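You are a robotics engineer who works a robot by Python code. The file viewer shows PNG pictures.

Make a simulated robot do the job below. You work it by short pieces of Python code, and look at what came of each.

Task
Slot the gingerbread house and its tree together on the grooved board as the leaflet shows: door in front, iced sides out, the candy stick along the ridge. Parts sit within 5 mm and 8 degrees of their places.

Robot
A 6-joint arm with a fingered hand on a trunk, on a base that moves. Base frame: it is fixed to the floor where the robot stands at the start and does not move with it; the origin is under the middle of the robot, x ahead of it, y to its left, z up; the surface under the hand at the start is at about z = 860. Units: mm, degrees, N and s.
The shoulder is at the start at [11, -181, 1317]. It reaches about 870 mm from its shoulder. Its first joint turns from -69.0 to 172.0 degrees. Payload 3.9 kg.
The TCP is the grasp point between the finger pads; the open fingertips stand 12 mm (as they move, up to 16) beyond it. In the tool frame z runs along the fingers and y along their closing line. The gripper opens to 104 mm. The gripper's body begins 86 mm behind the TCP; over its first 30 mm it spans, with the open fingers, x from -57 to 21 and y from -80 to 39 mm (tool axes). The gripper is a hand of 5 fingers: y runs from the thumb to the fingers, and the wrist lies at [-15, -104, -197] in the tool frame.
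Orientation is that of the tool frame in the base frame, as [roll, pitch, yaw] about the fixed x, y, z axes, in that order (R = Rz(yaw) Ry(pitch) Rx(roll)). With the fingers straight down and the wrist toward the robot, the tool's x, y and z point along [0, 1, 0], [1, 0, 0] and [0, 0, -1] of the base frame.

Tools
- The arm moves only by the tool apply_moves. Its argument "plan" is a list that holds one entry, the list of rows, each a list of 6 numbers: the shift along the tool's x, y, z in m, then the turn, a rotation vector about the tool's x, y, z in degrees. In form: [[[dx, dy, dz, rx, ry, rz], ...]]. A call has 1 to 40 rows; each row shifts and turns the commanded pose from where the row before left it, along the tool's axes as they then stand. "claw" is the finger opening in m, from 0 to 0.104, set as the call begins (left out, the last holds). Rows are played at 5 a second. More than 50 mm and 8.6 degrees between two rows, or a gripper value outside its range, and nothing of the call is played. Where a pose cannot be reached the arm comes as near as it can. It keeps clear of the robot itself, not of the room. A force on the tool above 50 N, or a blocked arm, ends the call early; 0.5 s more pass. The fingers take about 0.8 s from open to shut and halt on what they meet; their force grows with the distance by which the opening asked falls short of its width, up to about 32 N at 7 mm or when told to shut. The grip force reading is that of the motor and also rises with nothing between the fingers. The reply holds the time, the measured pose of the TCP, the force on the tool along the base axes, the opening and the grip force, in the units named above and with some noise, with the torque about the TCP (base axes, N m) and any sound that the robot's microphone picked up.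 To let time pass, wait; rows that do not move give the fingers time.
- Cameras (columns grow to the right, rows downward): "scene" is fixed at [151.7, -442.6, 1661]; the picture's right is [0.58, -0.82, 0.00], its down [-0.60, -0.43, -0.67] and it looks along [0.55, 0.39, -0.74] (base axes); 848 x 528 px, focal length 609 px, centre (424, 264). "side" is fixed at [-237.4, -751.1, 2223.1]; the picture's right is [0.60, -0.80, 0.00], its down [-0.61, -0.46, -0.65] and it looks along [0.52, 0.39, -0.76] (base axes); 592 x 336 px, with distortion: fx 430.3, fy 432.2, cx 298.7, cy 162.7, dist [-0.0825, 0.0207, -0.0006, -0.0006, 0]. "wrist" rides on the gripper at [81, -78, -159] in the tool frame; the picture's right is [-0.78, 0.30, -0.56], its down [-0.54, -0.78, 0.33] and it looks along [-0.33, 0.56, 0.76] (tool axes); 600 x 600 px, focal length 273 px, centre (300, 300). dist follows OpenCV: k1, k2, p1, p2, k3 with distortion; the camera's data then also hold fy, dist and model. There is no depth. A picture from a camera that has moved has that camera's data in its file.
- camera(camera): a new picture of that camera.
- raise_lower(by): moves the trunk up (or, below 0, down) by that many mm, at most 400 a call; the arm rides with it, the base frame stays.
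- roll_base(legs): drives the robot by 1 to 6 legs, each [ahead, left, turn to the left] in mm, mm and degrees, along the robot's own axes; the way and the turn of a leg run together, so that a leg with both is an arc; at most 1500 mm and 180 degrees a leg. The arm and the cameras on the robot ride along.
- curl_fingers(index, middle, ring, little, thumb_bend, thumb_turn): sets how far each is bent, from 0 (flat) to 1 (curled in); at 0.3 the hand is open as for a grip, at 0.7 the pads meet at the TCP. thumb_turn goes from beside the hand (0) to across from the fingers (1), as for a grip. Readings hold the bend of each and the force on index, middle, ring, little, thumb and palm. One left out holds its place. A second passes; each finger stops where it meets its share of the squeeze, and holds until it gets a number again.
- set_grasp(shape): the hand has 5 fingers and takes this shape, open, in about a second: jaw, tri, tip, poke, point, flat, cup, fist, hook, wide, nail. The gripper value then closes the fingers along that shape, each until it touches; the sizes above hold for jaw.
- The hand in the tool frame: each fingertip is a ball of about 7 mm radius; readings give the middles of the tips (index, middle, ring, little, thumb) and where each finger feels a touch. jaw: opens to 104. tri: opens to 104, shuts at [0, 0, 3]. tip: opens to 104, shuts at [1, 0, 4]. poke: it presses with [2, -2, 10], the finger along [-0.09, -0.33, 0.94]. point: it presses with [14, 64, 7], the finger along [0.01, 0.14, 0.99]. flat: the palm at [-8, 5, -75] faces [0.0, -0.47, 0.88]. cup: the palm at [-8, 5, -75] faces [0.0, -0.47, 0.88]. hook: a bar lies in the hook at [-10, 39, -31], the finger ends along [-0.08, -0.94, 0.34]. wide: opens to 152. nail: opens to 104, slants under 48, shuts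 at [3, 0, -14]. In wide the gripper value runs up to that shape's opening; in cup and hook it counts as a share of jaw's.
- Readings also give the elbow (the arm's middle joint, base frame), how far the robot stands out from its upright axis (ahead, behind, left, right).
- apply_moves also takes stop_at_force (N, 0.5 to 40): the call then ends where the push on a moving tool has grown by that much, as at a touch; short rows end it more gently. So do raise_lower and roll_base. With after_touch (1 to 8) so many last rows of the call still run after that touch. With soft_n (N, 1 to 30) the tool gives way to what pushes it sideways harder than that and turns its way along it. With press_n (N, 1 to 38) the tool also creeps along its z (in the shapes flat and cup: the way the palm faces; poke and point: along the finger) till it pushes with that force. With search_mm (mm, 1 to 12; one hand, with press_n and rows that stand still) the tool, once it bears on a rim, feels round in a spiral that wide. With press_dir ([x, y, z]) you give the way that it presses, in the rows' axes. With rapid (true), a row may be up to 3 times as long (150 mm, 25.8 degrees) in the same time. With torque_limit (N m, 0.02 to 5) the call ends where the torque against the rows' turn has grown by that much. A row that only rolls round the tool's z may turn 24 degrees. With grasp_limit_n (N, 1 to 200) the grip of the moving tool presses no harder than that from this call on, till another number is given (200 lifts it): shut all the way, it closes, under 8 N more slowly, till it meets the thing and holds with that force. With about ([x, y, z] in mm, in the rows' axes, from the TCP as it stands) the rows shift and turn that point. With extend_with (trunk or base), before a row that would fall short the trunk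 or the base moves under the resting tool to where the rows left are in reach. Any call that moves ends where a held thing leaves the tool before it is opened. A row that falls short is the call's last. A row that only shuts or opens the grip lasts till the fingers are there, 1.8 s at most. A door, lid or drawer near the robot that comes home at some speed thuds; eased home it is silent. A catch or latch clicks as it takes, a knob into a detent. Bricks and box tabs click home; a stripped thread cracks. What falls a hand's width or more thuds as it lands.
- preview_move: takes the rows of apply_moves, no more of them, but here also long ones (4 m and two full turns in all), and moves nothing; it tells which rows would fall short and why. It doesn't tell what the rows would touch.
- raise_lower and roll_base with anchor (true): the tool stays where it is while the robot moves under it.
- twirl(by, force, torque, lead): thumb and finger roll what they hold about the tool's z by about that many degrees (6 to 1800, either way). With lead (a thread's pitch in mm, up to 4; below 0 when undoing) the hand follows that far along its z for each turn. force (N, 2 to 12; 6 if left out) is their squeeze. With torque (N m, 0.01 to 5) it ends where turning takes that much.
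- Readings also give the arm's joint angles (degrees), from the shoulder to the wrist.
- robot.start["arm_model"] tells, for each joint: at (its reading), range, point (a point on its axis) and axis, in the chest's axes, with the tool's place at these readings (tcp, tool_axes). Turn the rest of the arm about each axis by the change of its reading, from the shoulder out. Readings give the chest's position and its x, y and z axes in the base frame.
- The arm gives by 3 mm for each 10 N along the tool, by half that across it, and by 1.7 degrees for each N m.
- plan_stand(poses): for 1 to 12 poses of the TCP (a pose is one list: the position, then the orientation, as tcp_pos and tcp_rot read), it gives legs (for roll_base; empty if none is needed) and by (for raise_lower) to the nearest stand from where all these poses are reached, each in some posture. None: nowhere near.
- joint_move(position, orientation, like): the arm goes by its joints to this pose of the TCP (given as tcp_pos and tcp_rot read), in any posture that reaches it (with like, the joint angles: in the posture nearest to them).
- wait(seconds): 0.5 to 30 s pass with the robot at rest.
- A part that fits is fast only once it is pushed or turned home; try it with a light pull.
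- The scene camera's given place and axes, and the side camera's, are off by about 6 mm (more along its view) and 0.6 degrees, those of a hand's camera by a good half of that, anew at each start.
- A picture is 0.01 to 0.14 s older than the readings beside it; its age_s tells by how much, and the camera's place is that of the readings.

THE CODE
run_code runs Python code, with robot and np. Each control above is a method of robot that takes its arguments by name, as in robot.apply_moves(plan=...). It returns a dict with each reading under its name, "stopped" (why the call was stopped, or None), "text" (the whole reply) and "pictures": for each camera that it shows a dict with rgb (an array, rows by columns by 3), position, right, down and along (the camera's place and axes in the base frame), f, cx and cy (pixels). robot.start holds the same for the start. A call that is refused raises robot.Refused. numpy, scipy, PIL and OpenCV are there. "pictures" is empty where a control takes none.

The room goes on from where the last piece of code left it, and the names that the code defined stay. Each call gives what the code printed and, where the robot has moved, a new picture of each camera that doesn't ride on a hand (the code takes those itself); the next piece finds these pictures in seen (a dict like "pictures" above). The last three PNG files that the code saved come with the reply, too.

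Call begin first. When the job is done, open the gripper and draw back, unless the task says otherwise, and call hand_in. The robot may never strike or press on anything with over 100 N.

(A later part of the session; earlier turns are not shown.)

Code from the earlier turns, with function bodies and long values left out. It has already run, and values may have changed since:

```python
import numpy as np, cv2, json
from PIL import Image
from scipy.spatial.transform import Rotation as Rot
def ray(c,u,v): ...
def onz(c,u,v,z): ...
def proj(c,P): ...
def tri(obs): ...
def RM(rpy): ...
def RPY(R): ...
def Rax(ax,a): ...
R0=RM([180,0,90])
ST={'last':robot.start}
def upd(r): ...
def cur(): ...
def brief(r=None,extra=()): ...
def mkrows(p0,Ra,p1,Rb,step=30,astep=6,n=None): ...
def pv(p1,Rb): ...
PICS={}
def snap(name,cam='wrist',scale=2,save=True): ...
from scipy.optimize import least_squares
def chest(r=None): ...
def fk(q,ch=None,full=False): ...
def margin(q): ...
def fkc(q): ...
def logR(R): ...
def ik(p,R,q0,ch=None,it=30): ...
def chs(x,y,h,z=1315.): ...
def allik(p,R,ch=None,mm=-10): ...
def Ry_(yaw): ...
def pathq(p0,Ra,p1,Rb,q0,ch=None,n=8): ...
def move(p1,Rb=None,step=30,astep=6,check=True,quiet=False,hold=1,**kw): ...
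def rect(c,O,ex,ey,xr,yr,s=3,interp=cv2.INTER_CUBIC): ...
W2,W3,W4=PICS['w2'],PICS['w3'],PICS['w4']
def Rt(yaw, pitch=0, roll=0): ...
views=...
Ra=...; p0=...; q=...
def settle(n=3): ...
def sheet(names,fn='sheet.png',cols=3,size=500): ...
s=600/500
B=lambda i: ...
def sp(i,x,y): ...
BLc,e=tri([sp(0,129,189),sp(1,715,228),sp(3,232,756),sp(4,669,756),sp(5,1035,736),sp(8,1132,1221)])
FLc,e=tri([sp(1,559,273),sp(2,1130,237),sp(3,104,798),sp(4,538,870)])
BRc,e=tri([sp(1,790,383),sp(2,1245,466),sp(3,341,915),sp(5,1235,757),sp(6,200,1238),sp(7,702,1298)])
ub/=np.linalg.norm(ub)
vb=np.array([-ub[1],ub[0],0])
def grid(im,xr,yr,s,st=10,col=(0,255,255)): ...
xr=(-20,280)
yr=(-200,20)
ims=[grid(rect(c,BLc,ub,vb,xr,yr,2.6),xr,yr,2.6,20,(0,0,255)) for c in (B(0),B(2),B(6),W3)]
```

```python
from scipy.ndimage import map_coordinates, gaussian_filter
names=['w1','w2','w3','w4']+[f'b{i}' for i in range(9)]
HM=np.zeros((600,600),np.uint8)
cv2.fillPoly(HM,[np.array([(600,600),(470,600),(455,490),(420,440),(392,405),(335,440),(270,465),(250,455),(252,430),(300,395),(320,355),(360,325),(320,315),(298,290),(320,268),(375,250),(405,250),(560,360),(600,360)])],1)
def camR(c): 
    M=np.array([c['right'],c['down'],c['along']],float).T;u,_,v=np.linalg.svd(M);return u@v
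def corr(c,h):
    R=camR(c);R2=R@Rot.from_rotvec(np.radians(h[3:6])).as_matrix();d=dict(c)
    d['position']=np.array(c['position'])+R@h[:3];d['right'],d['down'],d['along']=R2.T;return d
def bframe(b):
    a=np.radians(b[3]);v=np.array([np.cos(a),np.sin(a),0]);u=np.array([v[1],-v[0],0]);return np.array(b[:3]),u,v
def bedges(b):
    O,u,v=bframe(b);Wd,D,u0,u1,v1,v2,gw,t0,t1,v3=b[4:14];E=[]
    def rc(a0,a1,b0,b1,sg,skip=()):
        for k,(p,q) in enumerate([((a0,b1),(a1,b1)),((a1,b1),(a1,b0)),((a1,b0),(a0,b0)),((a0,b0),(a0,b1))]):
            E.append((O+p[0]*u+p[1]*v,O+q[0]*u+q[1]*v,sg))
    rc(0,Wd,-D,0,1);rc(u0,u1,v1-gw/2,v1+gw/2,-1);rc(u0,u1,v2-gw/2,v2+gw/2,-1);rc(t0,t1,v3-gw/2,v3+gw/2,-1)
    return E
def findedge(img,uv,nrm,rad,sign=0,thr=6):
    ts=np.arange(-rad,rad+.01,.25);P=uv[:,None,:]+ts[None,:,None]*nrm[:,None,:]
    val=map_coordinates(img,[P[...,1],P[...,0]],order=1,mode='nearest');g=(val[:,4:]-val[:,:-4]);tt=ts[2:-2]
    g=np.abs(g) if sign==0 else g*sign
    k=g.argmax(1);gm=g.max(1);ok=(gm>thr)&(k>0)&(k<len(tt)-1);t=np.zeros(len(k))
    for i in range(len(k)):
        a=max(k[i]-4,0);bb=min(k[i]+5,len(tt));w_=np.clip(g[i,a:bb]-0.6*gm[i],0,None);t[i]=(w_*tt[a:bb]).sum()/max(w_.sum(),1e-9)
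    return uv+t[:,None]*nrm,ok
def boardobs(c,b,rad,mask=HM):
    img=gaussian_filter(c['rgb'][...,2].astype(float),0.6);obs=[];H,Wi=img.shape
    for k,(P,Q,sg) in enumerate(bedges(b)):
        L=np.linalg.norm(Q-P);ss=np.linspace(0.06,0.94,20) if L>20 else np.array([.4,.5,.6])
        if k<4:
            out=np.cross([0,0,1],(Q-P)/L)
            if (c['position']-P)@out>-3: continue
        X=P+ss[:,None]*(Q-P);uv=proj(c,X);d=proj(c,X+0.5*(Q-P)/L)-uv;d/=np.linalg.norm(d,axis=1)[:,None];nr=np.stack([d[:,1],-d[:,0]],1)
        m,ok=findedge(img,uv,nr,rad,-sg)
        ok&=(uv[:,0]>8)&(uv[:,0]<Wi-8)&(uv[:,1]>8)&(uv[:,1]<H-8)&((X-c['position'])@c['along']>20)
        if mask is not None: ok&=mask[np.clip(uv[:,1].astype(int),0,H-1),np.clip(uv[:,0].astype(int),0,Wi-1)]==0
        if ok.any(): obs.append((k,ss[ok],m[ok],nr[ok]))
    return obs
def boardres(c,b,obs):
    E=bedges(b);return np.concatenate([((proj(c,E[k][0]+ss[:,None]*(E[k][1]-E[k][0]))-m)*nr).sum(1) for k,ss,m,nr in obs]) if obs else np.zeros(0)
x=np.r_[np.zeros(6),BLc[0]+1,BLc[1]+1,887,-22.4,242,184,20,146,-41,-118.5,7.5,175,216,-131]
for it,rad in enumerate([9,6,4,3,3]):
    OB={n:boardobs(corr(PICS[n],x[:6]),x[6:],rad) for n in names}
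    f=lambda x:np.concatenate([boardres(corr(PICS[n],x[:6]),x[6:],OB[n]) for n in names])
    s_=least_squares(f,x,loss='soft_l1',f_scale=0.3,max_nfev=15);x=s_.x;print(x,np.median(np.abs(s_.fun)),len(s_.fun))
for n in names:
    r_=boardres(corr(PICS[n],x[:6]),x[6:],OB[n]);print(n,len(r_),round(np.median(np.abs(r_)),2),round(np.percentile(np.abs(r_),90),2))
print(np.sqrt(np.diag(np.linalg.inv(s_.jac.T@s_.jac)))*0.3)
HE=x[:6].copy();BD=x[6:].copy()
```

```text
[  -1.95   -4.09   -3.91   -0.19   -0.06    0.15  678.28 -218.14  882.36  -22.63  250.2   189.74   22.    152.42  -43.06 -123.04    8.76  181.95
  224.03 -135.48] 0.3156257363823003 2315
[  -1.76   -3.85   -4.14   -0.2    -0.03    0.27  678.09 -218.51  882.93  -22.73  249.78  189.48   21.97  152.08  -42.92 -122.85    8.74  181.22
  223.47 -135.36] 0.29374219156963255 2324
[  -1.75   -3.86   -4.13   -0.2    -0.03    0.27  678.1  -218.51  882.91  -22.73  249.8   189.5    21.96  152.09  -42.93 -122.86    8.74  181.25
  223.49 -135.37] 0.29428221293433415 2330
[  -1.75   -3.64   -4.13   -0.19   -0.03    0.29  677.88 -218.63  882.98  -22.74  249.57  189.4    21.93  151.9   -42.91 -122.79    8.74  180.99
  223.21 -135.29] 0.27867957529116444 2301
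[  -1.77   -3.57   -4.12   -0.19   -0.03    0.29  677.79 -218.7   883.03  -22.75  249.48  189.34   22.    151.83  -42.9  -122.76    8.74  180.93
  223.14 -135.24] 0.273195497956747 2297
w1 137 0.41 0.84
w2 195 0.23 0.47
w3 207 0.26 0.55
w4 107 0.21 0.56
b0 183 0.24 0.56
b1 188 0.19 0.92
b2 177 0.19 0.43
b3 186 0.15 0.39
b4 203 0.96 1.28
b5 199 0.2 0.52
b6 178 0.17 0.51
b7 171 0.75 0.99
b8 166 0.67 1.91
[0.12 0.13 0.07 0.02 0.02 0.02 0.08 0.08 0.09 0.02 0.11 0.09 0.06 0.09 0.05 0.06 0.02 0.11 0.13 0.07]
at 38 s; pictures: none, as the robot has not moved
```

```python
def viewfix(c,b,sig=(0.6,0.15),mask=HM,rads=(4,3)):
    d=np.zeros(6)
    for rad in rads:
        ob=boardobs(corr(c,d),b,rad,mask)
        s_=least_squares(lambda d:np.r_[boardres(corr(c,d),b,ob)*0.4/0.3,d[:3]/sig[0],d[3:]/sig[1]],d,loss='soft_l1');d=s_.x
    return d,np.median(np.abs(boardres(corr(c,d),b,ob)))
for i in range(6):
    r=upd(robot.wait(seconds=1.0));c=snap('t',save=False)
    d,e=viewfix(corr(c,HE),BD)
    cc=corr(corr(c,HE),d)
    print(r['tcp_pos'],r['tcp_rot'],r['chest position'],c['position'],c['along']*100,'->',cc['position'],cc['along']*100,round(e,2))
for n in names: print(n,*viewfix(corr(PICS[n],HE),BD))
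```

```text
[521.7, -319.9, 990.1] [155.0, 0.1, 79.8] [-27.7, -4.0, 1316.9] [ 398.3 -218.6 1100.8] [ 75.32 -47.49 -45.52] -> [ 397.61 -212.58 1103.48] [ 75.24 -47.35 -45.79] 0.19
[521.7, -320.0, 990.1] [155.0, 0.1, 79.8] [-27.7, -4.0, 1316.9] [ 398.3 -218.6 1100.8] [ 75.32 -47.49 -45.52] -> [ 397.66 -212.69 1103.49] [ 75.24 -47.33 -45.82] 0.19
[521.7, -320.0, 990.1] [155.0, 0.1, 79.8] [-27.7, -4.0, 1316.9] [ 398.3 -218.6 1100.8] [ 75.32 -47.49 -45.52] -> [ 397.66 -212.65 1103.5 ] [ 75.23 -47.34 -45.81] 0.19
[521.7, -320.0, 990.1] [155.0, 0.1, 79.8] [-27.7, -4.0, 1316.9] [ 398.3 -218.6 1100.8] [ 75.32 -47.49 -45.52] -> [ 397.62 -212.61 1103.5 ] [ 75.24 -47.35 -45.79] 0.19
[521.7, -320.0, 990.1] [155.0, 0.1, 79.8] [-27.7, -4.0, 1316.9] [ 398.3 -218.6 1100.8] [ 75.32 -47.49 -45.52] -> [ 397.61 -212.62 1103.51] [ 75.24 -47.35 -45.79] 0.19
[521.7, -320.0, 990.1] [155.0, 0.1, 79.8] [-27.7, -4.0, 1316.9] [ 398.3 -218.6 1100.8] [ 75.32 -47.49 -45.52] -> [ 397.62 -212.61 1103.51] [ 75.24 -47.35 -45.8 ] 0.19
w1 [-0.06 -0.11  0.    0.09  0.02  0.14] 0.2511559550035151
w2 [-0.    0.05  0.64 -0.03 -0.01  0.04] 0.1626695531983663
w3 [ 0.28 -0.   -0.45 -0.03 -0.04  0.01] 0.08414630505325343
w4 [ 0.    0.56  0.23  0.05 -0.04  0.01] 0.1855999168910639
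b0 [ 0.26  0.4  -0.24  0.06 -0.08  0.09] 0.12722289989014907
b1 [-0.19  0.22  1.2   0.01 -0.06  0.04] 0.09624717631977006
b2 [ 0.36 -0.05 -0.26 -0.02 -0.02 -0.01] 0.0867512296086641
b3 [-0.06  0.04  0.36 -0.02 -0.02  0.01] 0.1506973288937943
b4 [ 0.55 -0.64 -0.95  0.07  0.06 -0.09] 0.1522432656888998
b5 [ 0.37  0.27  0.43 -0.    0.    0.03] 0.14325730728331568
b6 [ 0.96 -0.3   1.11 -0.02 -0.02  0.07] 0.15267246050355537
b7 [ 0.23 -0.23 -0.41  0.1   0.01  0.05] 0.12169379072862187
b8 [-1.02 -0.27 -0.43  0.1  -0.13  0.12] 0.1928590276464908
at 44 s; pictures: scene, side
```

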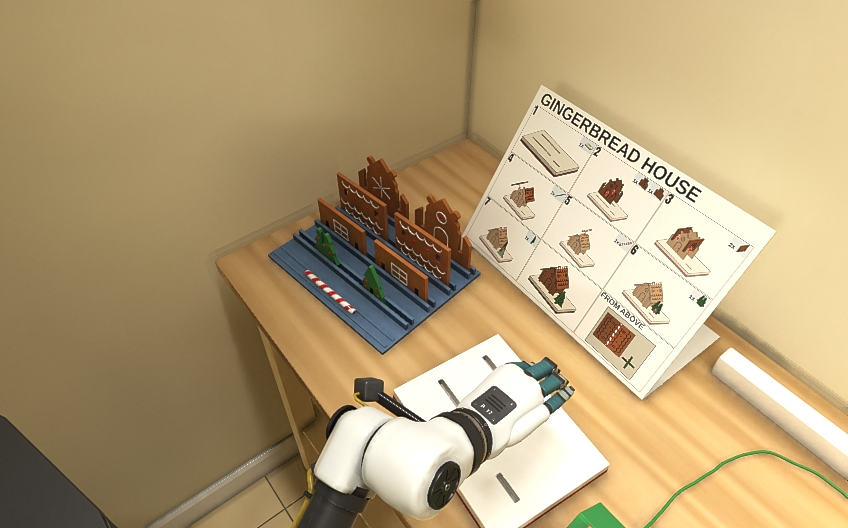

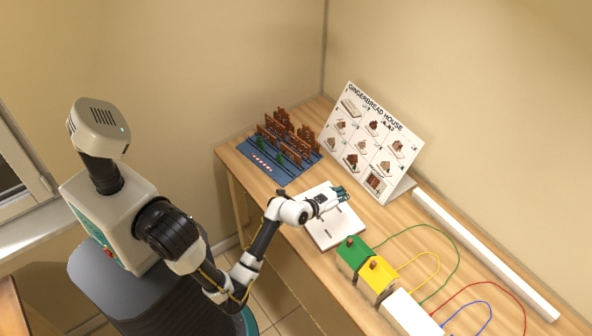

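```python
Ts=[];Qs=[]
for n in names:
    c=PICS[n];p,R=c['tcp'];Ts.append(R.T@(c['position']-p));Qs.append(R.T@camR(c))
Tm=np.median(Ts,0);Qm=Rot.from_matrix(np.array(Qs)).mean().as_matrix();print(Tm);print(Qm)
for n,t,Q in zip(names,Ts,Qs): print(n,Qm.T@(t-Tm),np.degrees(logR(Qm.T@Q)))
def fromtcp(c):
    p,R=c['tcp'];d=dict(c);d['position']=p+R@Tm;d['right'],d['down'],d['along']=(R@Qm).T;return d
for mode in (0,1):
    CC={n:(fromtcp(PICS[n]) if mode else PICS[n]) for n in names}
    def cf(n,x):
        c=corr(CC[n],x[:6]);c['f']=c['f']+x[20];return c
    f=lambda x:np.concatenate([boardres(cf(n,x),x[6:20],OB[n]) for n in names])
    s_=least_squares(f,np.r_[HE,BD,0],loss='soft_l1',f_scale=0.3,max_nfev=15);print(mode,s_.x,np.median(np.abs(s_.fun)),np.sqrt(np.mean(s_.fun**2)))
    print([round(np.median(np.abs(boardres(cf(n,s_.x),s_.x[6:20],OB[n]))),2) for n in names])
```

```text
[  81.09  -78.48 -158.54]
[[-0.78 -0.54 -0.33]
 [ 0.3  -0.78  0.56]
 [-0.56  0.33  0.76]]
w1 [-0.04  0.5  -0.35] [-0.02 -0.1  -0.01]
w2 [-1.45 -1.4  -0.74] [-0.15  0.04 -0.14]
w3 [-0.66  0.4  -0.59] [ 0.26  0.02 -0.03]
w4 [ 0.23 -0.23 -0.17] [ 0.08 -0.01 -0.09]
b0 [ 0.88  0.16 -0.38] [-0.05 -0.12 -0.  ]
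b1 [ 0.59 -0.64 -0.65] [-0.03  0.    0.11]
b2 [-0.48  0.49  0.46] [0.08 0.01 0.09]
b3 [-0.33 -0.75  0.33] [-0.15  0.16 -0.03]
b4 [0.49 0.83 0.56] [-0.08  0.01  0.08]
b5 [-0.38 -1.08  0.53] [0.03 0.03 0.02]
b6 [-0.21 -0.14 -0.09] [ 0.12 -0.07  0.04]
b7 [0.1  0.47 0.72] [-0.08  0.11  0.  ]
b8 [ 2.83  2.35 -0.03] [-0.03 -0.09 -0.05]
0 [  -1.83   -3.6    -3.67   -0.18    0.01    0.31  678.01 -218.67  882.99  -22.78  249.77  189.49   22.03  152.01  -42.96 -122.86    8.74  181.13
  223.35 -135.36   -0.89] 0.2767366780828064 0.5495168309266918
[np.float64(0.41), np.float64(0.26), np.float64(0.23), np.float64(0.19), np.float64(0.26), np.float64(0.2), np.float64(0.21), np.float64(0.15), np.float64(0.98), np.float64(0.19), np.float64(0.16), np.float64(0.68), np.float64(0.69)]
1 [   0.15   -3.95   -3.74   -0.09   -0.35    0.33  676.58 -218.    885.75  -22.63  247.82  187.81   21.85  150.7   -42.49 -121.74    8.64  179.98
  222.09 -134.03   -0.36] 0.35726109652677773 0.684837480738113
[np.float64(0.36), np.float64(0.36), np.float64(0.33), np.float64(0.14), np.float64(1.16), np.float64(0.3), np.float64(0.3), np.float64(0.22), np.float64(0.26), np.float64(0.44), np.float64(0.13), np.float64(0.72), np.float64(0.69)]
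at 44 s; pictures: none, as the robot has not moved
```

```python
def avgcam(c):
    a=fromtcp(c);d=dict(c);d['position']=0.6*np.array(c['position'])+0.4*a['position']
    R=camR(c);R=R@Rot.from_rotvec(0.35*logR(R.T@camR(a))).as_matrix();d['right'],d['down'],d['along']=R.T;return d
CC={n:avgcam(PICS[n]) for n in names}
def f(x):
    out=[]
    for i,n in enumerate(names):
        d=x[20+6*i:26+6*i];out+= [boardres(corr(corr(CC[n],x[:6]),d),x[6:20],OB[n])*0.5/0.25,d[:3]/0.45,d[3:]/0.06]
    out.append(x[:3]/np.array([3,3,5]));return np.concatenate(out)
s_=least_squares(f,np.r_[HE,BD,np.zeros(6*len(names))],loss='soft_l1',f_scale=1.5,max_nfev=8)
print(s_.x[:20]);print(np.sqrt(np.diag(np.linalg.inv(s_.jac.T@s_.jac)))[:20]);print(s_.x[20:].reshape(-1,6).std(0))
HE=s_.x[:6].copy();BD=s_.x[6:20].copy()
def cal(c): return corr(avgcam(c),HE)
move([500,-300,1080],Rt(-10,5))
r=upd(robot.roll_base(legs=[[100,-30,0],[0,0,30]]));print(r['text'])
snap('r0')
```

```text
[   0.58   -4.16   -4.5    -0.03   -0.33    0.36  678.02 -218.01  885.11  -22.64  248.96  188.77   21.94  151.66  -42.7  -122.42    8.7   180.8
  223.04 -134.75]
[0.51 0.56 0.7  0.07 0.07 0.09 0.57 0.5  0.84 0.12 0.73 0.56 0.1  0.45 0.14 0.37 0.04 0.53 0.66 0.4 ]
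[0.32 0.27 0.45 0.02 0.04 0.03]
t 45.5 pos [497.2, -299.9, 1078.3] rot [175.3, 0.2, 79.8] F [0.0, -0.5, -0.3] M [-0.01, -0.01, 0.01] w 104.0 g 0.0 ff [0.0, 0.0, 0.0, 0.1, 0.0, 0.1] stop None ('joint angles', [24.4, 13.0, 0.0, 119.3, 5.5, -102.0, 12.4])
clock: 48.5
tcp_pos: [679.0, -43.1, 1078.5]
tcp_rot: [175.1, 0.2, 109.5]
contact_force: [0.3, 0.6, 0.7]
moment: [0.0, -0.01, 0.02]
gripper_width: 104.0
grip_force: 0.1
shape: jaw
bend: [0.3, 0.3, 0.3, 0.3, 0.3, 0.97]
finger forces: [0.0, 0.1, 0.1, 0.0, 0.0, 0.0]
fingertips: [[5.5, 57.9, 3.5], [-11.2, 58.5, 4.3], [-28.2, 59.3, 0.3], [-43.2, 56.3, -19.3], [0.1, -58.3, 1.9]]
joint angles: [24.4, 13.0, 0.0, 119.3, 5.5, -102.1, 12.4]
elbow: [376.6, -165.3, 1036.8]
trunk travel left (down, up): [-420.0, 37.0]
robot x, y, heading: [98.6, -25.0, 30.0]
stands out: [569.0, 320.0, 284.0, 364.0]
chest position: [75.9, -45.9, 1317.1]
chest axes: [[0.8677, 0.4971, -0.0049], [-0.4971, 0.8677, 0.0026], [0.0055, 0.0002, 1.0]]
at 48 s; pictures: scene, side, r0.png
```

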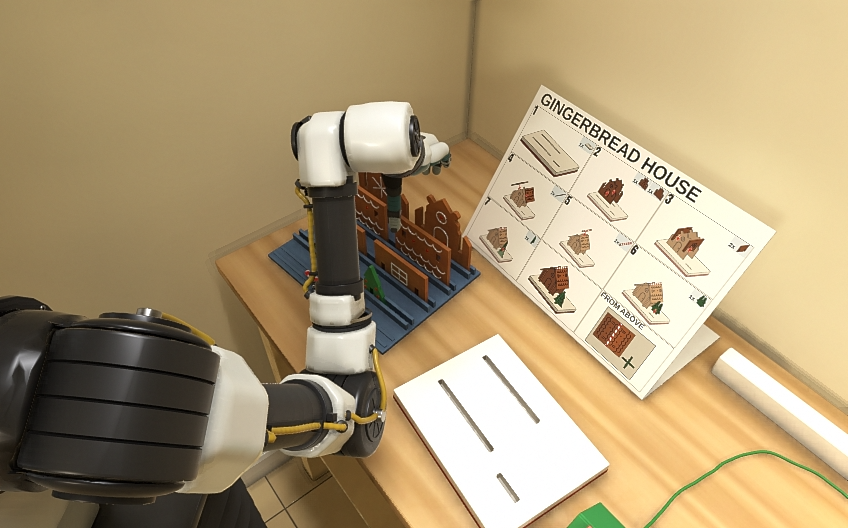

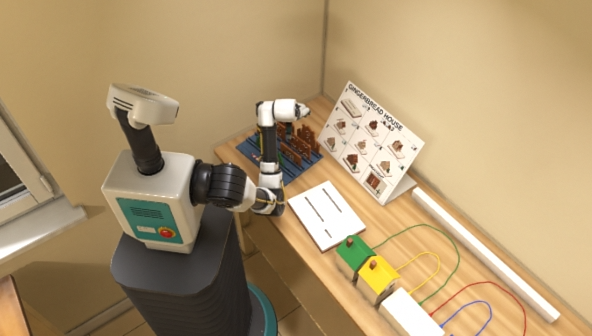

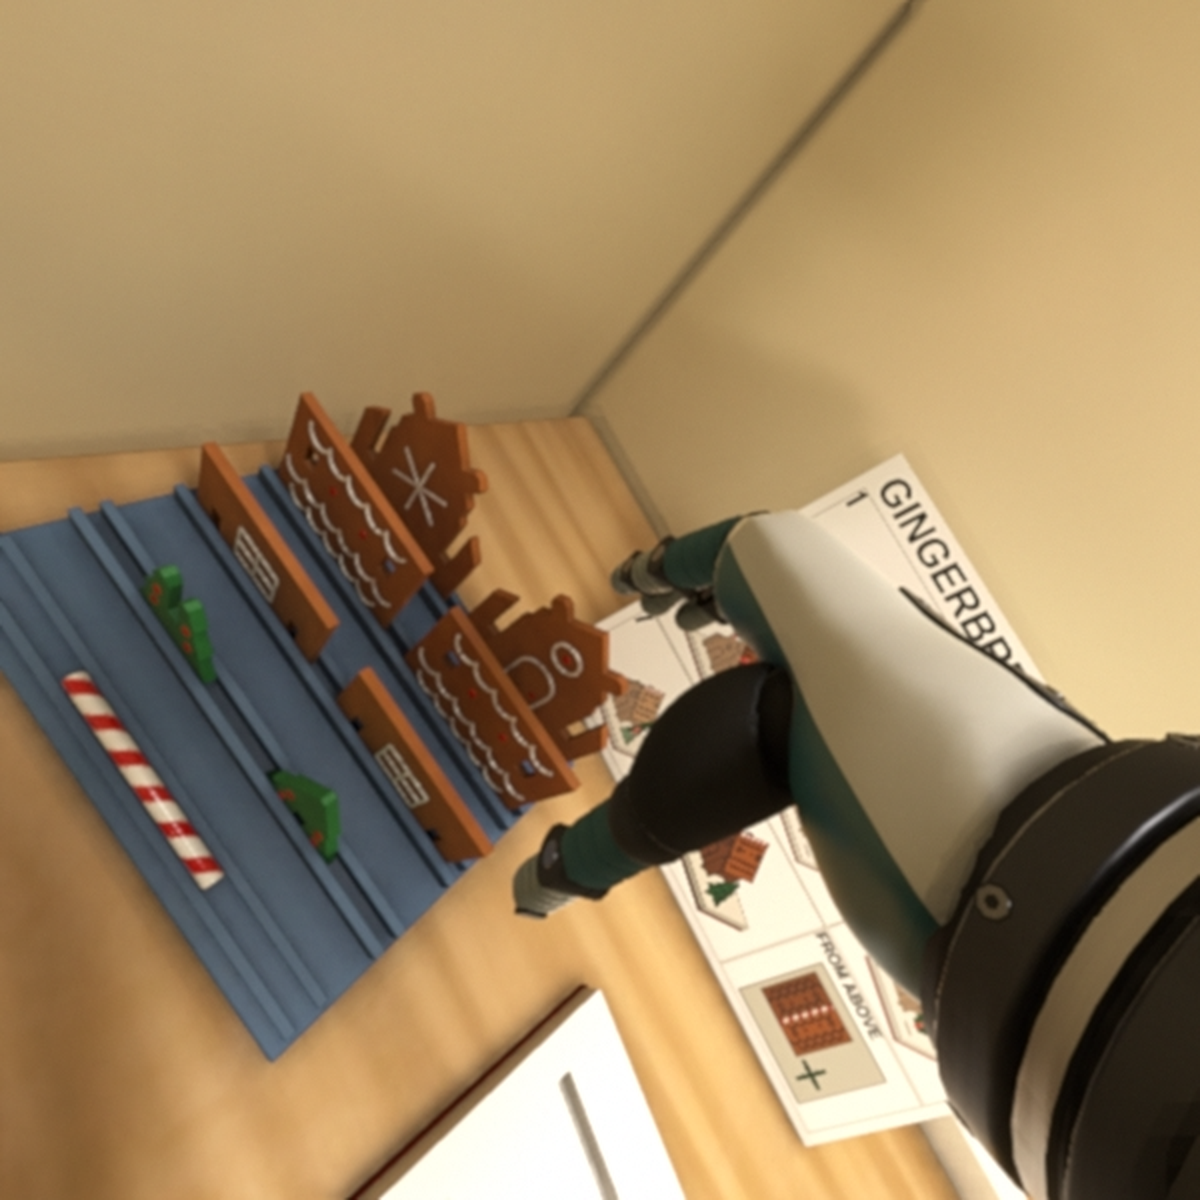

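```python
print(viewfix(cal(PICS['r0']),BD,sig=(2,0.3)))
views=[([690,-140,1060],Rt(-9,10,0)),([790,-120,1080],Rt(-9,5,0)),([790,10,1080],Rt(5,5,0)),([700,10,1070],Rt(0,15,0)),([700,20,1070],Rt(10,15,25)),([700,-90,1070],Rt(10,15,25)),([720,-80,1080],Rt(60,10,0))]
p0,Ra=cur();q=np.array(ST['last']['joint angles'])
for p,R in views:
    q,mm,e=pathq(p0,Ra,p,R,q);p0,Ra=np.array(p,float),R
    print(q,round(mm),round(e,1),'cam',p0+R@[81,-78,-159],'elbow',fk(q,full=True)[2][3])
```

```text
(array([ 0.22, -0.12,  0.15,  0.03,  0.02, -0.03]), np.float64(0.2217012319963919))
[ 13.53  23.67   0.   120.61  -5.79 -96.99  38.46] 14 0.0 cam [ 599.53  -43.66 1203.04] elbow [ 349.91 -246.49 1029.97]
[ 34.64  21.05   0.    94.2   -3.72 -93.58  30.88] 18 0.0 cam [ 712.24  -25.67 1231.6 ] elbow [ 430.06 -184.39 1080.06]
[ 42.41   4.85   0.    85.17 -11.44 -88.05  19.11] 22 0.0 cam [ 691.73   82.71 1231.6 ] elbow [ 423.41  -83.44 1093.64]
[ 25.3   -7.53   0.   107.85 -30.1  -84.27  19.37] 15 0.0 cam [ 583.51   91.   1203.39] elbow [ 320.7   -60.09 1033.42]
[ 16.65  15.09   0.   117.69  15.1  -75.96  33.33] 18 0.0 cam [ 579.27    5.02 1222.07] elbow [ 344.22 -195.9  1019.98]
[ -5.18  56.47   0.   122.53  32.63 -50.58  59.26] 21 0.0 cam [ 579.27 -104.98 1222.07] elbow [ 346.11 -413.37 1133.36]
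[ 20.82  47.92   0.   107.86  65.86 -75.97 -12.8 ] 23 0.0 cam [ 597.64 -129.93 1223.04] elbow [ 412.17 -340.71 1121.  ]
at 48 s; pictures: none, as the robot has not moved
```

```python
for i,(p,R) in enumerate(views):
    r=move(p,R)
    if r['stopped']: break
    settle(1);c=snap(f'r{i+1}',save=False)
sheet([f'r{i}' for i in range(1,5)],'a.png',2,800);sheet([f'r{i}' for i in range(5,8)],'b.png',2,800)
```

```text
t 50.0 pos [690.0, -140.8, 1063.0] rot [170.1, -0.1, 81.0] F [-0.7, -0.5, 0.2] M [-0.03, 0.0, -0.02] w 104.0 g 0.0 ff [0.0, 0.1, 0.1, 0.0, 0.1, 0.1] stop None ('joint angles', [14.4, 22.5, 0.0, 120.9, -6.7, -97.9, 37.4])
t 52.0 pos [791.6, -120.6, 1080.2] rot [174.6, 0.1, 81.1] F [-0.4, 0.2, -0.2] M [0.02, -0.01, -0.01] w 104.0 g 0.0 ff [0.0, 0.1, 0.0, 0.0, 0.1, 0.0] stop None ('joint angles', [34.8, 20.4, 0.0, 94.4, -4.6, -93.5, 30.5])
t 54.1 pos [788.6, 12.0, 1076.4] rot [175.0, 0.0, 95.0] F [-0.4, 0.2, -0.6] M [-0.01, 0.02, -0.01] w 104.0 g 0.1 ff [0.0, 0.0, 0.1, 0.0, 0.0, 0.0] stop None ('joint angles', [42.1, 4.1, 0.0, 85.8, -12.3, -88.3, 19.1])
t 56.2 pos [698.0, 10.6, 1070.5] rot [165.3, 0.2, 89.9] F [-0.7, 0.4, -1.2] M [-0.01, 0.0, 0.01] w 104.0 g 0.2 ff [0.1, 0.1, 0.0, 0.0, 0.0, 0.0] stop None ('joint angles', [25.5, -8.6, 0.0, 107.9, -31.1, -84.5, 18.8])
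t 58.4 pos [701.2, 20.5, 1070.7] rot [162.9, -24.0, 107.0] F [-0.1, -0.3, 0.6] M [-0.02, 0.01, 0.01] w 104.0 g 0.1 ff [0.0, 0.1, 0.0, 0.0, 0.0, 0.1] stop None ('joint angles', [16.6, 14.1, 0.0, 118.2, 14.0, -76.1, 32.9])
t 61.0 pos [701.6, -89.3, 1069.1] rot [163.8, -24.2, 107.1] F [0.1, 0.3, -0.5] M [0.0, 0.02, -0.02] w 104.0 g 0.0 ff [0.0, 0.1, 0.1, 0.0, 0.0, 0.0] stop None ('joint angles', [-3.5, 54.2, 0.0, 122.8, 33.0, -52.9, 57.0])
t 64.0 pos [720.5, -80.5, 1080.4] rot [169.7, 0.2, 149.9] F [0.6, -0.1, -0.7] M [0.04, -0.03, 0.01] w 104.0 g 0.1 ff [0.0, 0.0, 0.0, 0.0, 0.0, 0.0] stop None ('joint angles', [20.7, 47.3, 0.0, 109.0, 64.8, -76.3, -12.0])
at 65 s; pictures: scene, side, a.png, b.png
```

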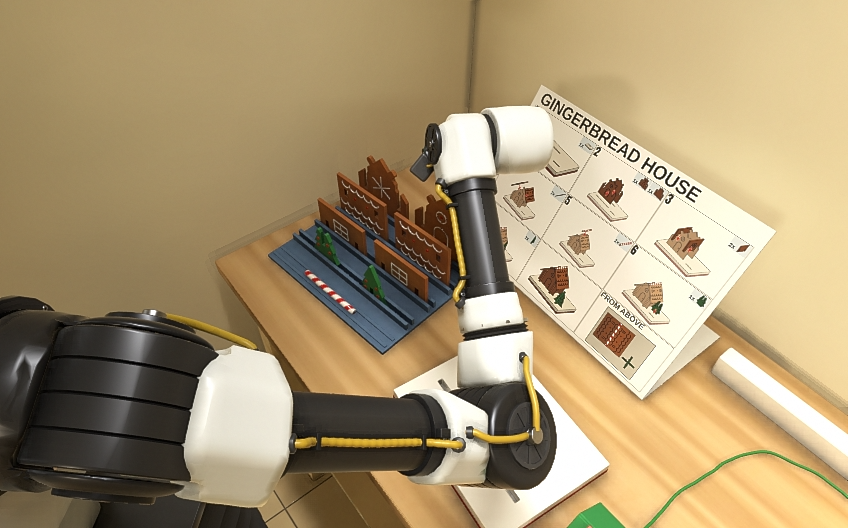

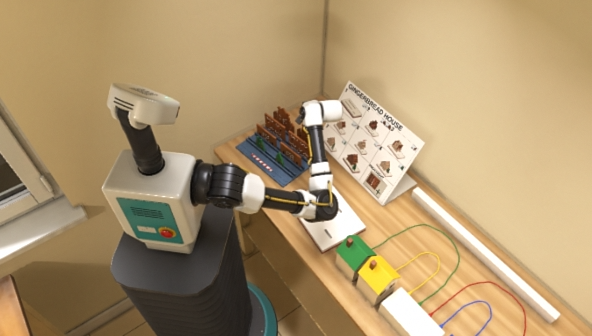

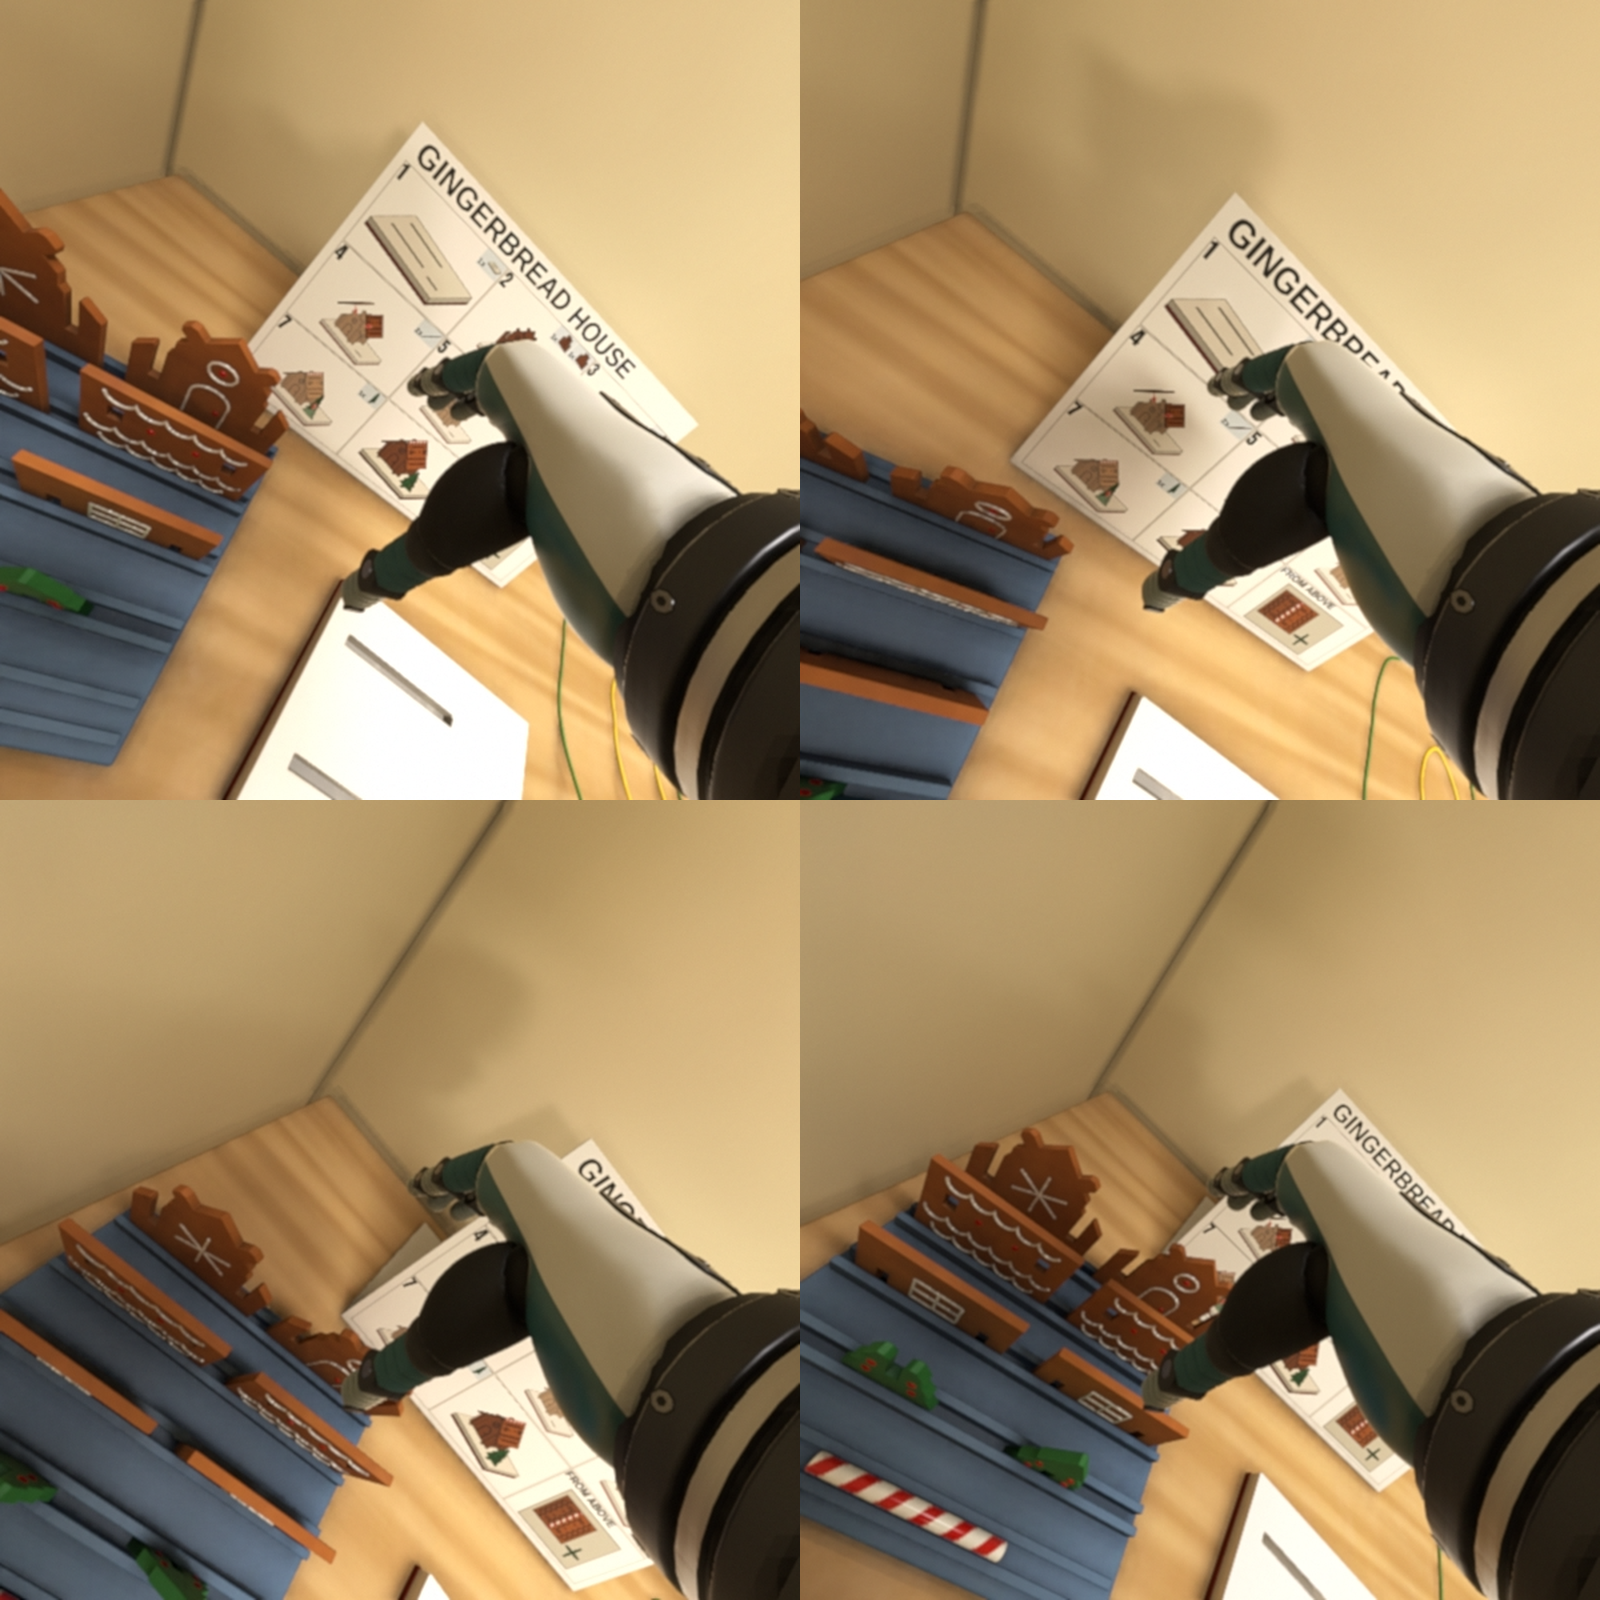

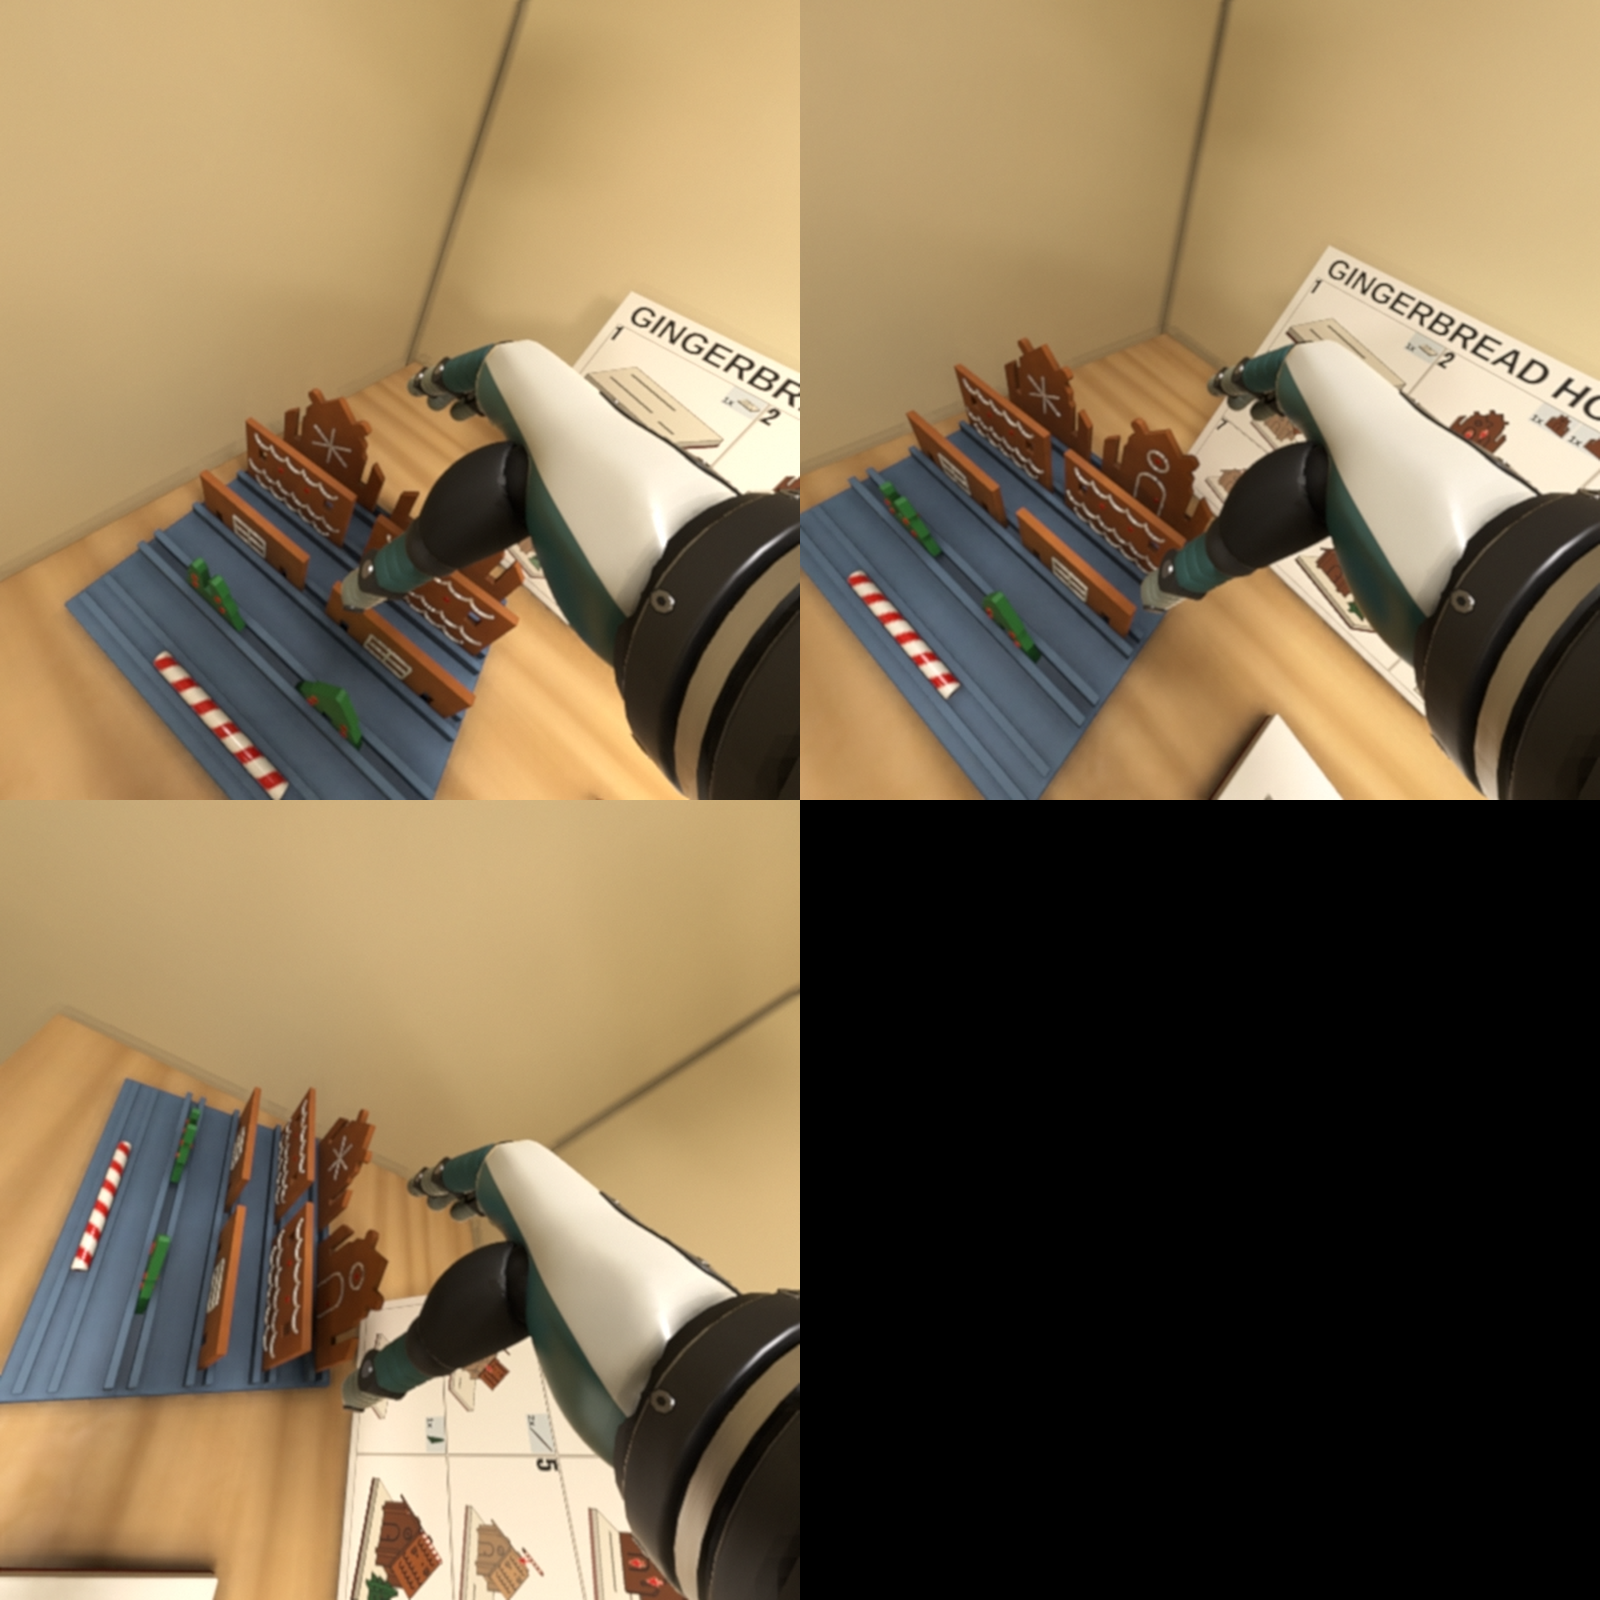

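```python
CAL={}
def C(n):
    if n not in CAL: CAL[n]=cal(PICS[n])
    return CAL[n]
def o2(n,x,y): return (C(n),x/2-.25,y/2-.25)
def o8(n,x,y): return (C(n),(x%800)*.75-.1,(y%800)*.75-.1)
FR,e=tri([o2('r0',273,1060),o8('r1',110,766),o2('w1',296,577),o2('w2',33,562)]);print(FR,e)
FL,e=tri([o8('r5',65,604),o8('r7',127,1079)]);print(FL,e)
BRr,e=tri([o2('w4',197,504),o2('w3',219,352),o2('w2',285,340),o8('r7',329,1386)]);print(BRr,e)
ur=FR-FL;ur[2]=0;print(np.linalg.norm(ur));ur/=np.linalg.norm(ur);vr=np.array([-ur[1],ur[0],0]);print(np.degrees(np.arctan2(vr[1],vr[0])),(BRr-FR)@vr,(BRr-FR)@ur)
RO=(FL+FR)/2;RO[2]=0;Z=np.array([0,0,1.])
def rk(P): return np.array([(P-RO)@ur,(P-RO)@vr,P[2]])
for nm,ob in dict(doorApex=[o2('w2',150,72),o2('r0',608,630),o8('r1',242,338),o2('w4',44,150)],snowApex=[o2('w1',272,64),o2('r0',462,422),o8('r5',343,399)],
  roofR_TR=[o2('w2',203,256),o2('r0',574,790),o2('w4',78,375),o8('r1',265,470)],roofR_TL=[o2('r0',452,610),o8('r1',84,370),o2('w1',318,241)],wallR_TR=[o2('r0',487,853),o8('r1',217,548),o2('w2',143,326)],wallR_TL=[o2('r0',362,672),o8('r1',13,458),o2('w1',259,300)],
  treeB=[o2('r0',334,795),o2('w1',262,366),o8('r7',163,1238)],doorDot=[o2('w2',149,145),o2('r0',566,659),o2('w4',28,246),o2('w3',26,126),o8('r1',224,374)],snowC=[o2('w1',260,157),o2('r0',419,486),o8('r3',202,1252),o8('r4',1039,1193),o8('r5',330,444)]).items():
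    P,e=tri(ob);print(nm,P,rk(P),e)
```

```text
[553.31 -86.03 867.49] [0.66, 1.59, 0.33, 1.72]
[598.59 207.99 868.3 ] [0.67, 0.67]
[ 785.65 -121.53  862.66] [1.62, 0.36, 1.4, 0.61]
297.48961757363946
-8.753930379246142 235.03254095180483 -0.27201269503091247
doorApex [ 779.72  -43.62 1001.4 ] [  72.37  217.32 1001.4 ] [0.9, 0.97, 0.48, 1.18]
snowApex [803.59 103.29 998.79] [-76.46 218.54 998.79] [0.08, 1.55, 1.53]
roofR_TR [714.18 -96.34 967.01] [134.45 160.56 967.01] [2.18, 0.67, 1.77, 3.19]
roofR_TL [735.69  24.16 962.96] [ 12.08 163.48 962.96] [0.12, 0.19, 0.16]
wallR_TR [664.87 -86.67 946.48] [132.39 110.35 946.48] [2.73, 3.69, 5.55]
wallR_TL [684.83  30.25 935.59] [ 13.8  112.29 935.59] [0.84, 0.63, 0.35]
treeB [629.37  -7.13 951.61] [ 59.19  63.16 951.61] [1.97, 0.83, 1.21]
doorDot [773.01 -44.18 964.21] [ 73.95 210.76 964.21] [0.42, 0.92, 0.45, 0.71, 0.48]
snowC [795.56 102.99 938.74] [-74.94 210.65 938.74] [1.26, 0.35, 1.27, 0.58, 1.18]
at 65 s; pictures: none, as the robot has not moved
```

```python
def rv_(cams,v,xr,yr,s=5,st=10,lean=0):
    ey=Z*np.cos(np.radians(lean))+vr*np.sin(np.radians(lean))
    return [grid(rect(c,RO+vr*v,ur,ey,xr,yr,s),xr,yr,s,st) for c in cams]
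a=rv_([C('w2'),C('w4')],213,(0,150),(860,1010));b=rv_([C('r1'),C('r6')],213,(0,150),(860,1010))
Image.fromarray(np.vstack([np.hstack(a),np.hstack(b)])).save('a.png')
a=rv_([C('w1'),C('r0')],162,(-150,150),(860,980))
Image.fromarray(np.vstack(a)).save('b.png')
a=rv_([C('w1')],112,(-150,150),(860,960))+rv_([C('w1')],62,(-150,150),(860,960))
Image.fromarray(np.vstack(a)).save('c.png')
```

```text
at 65 s; pictures: a.png, b.png, c.png
```

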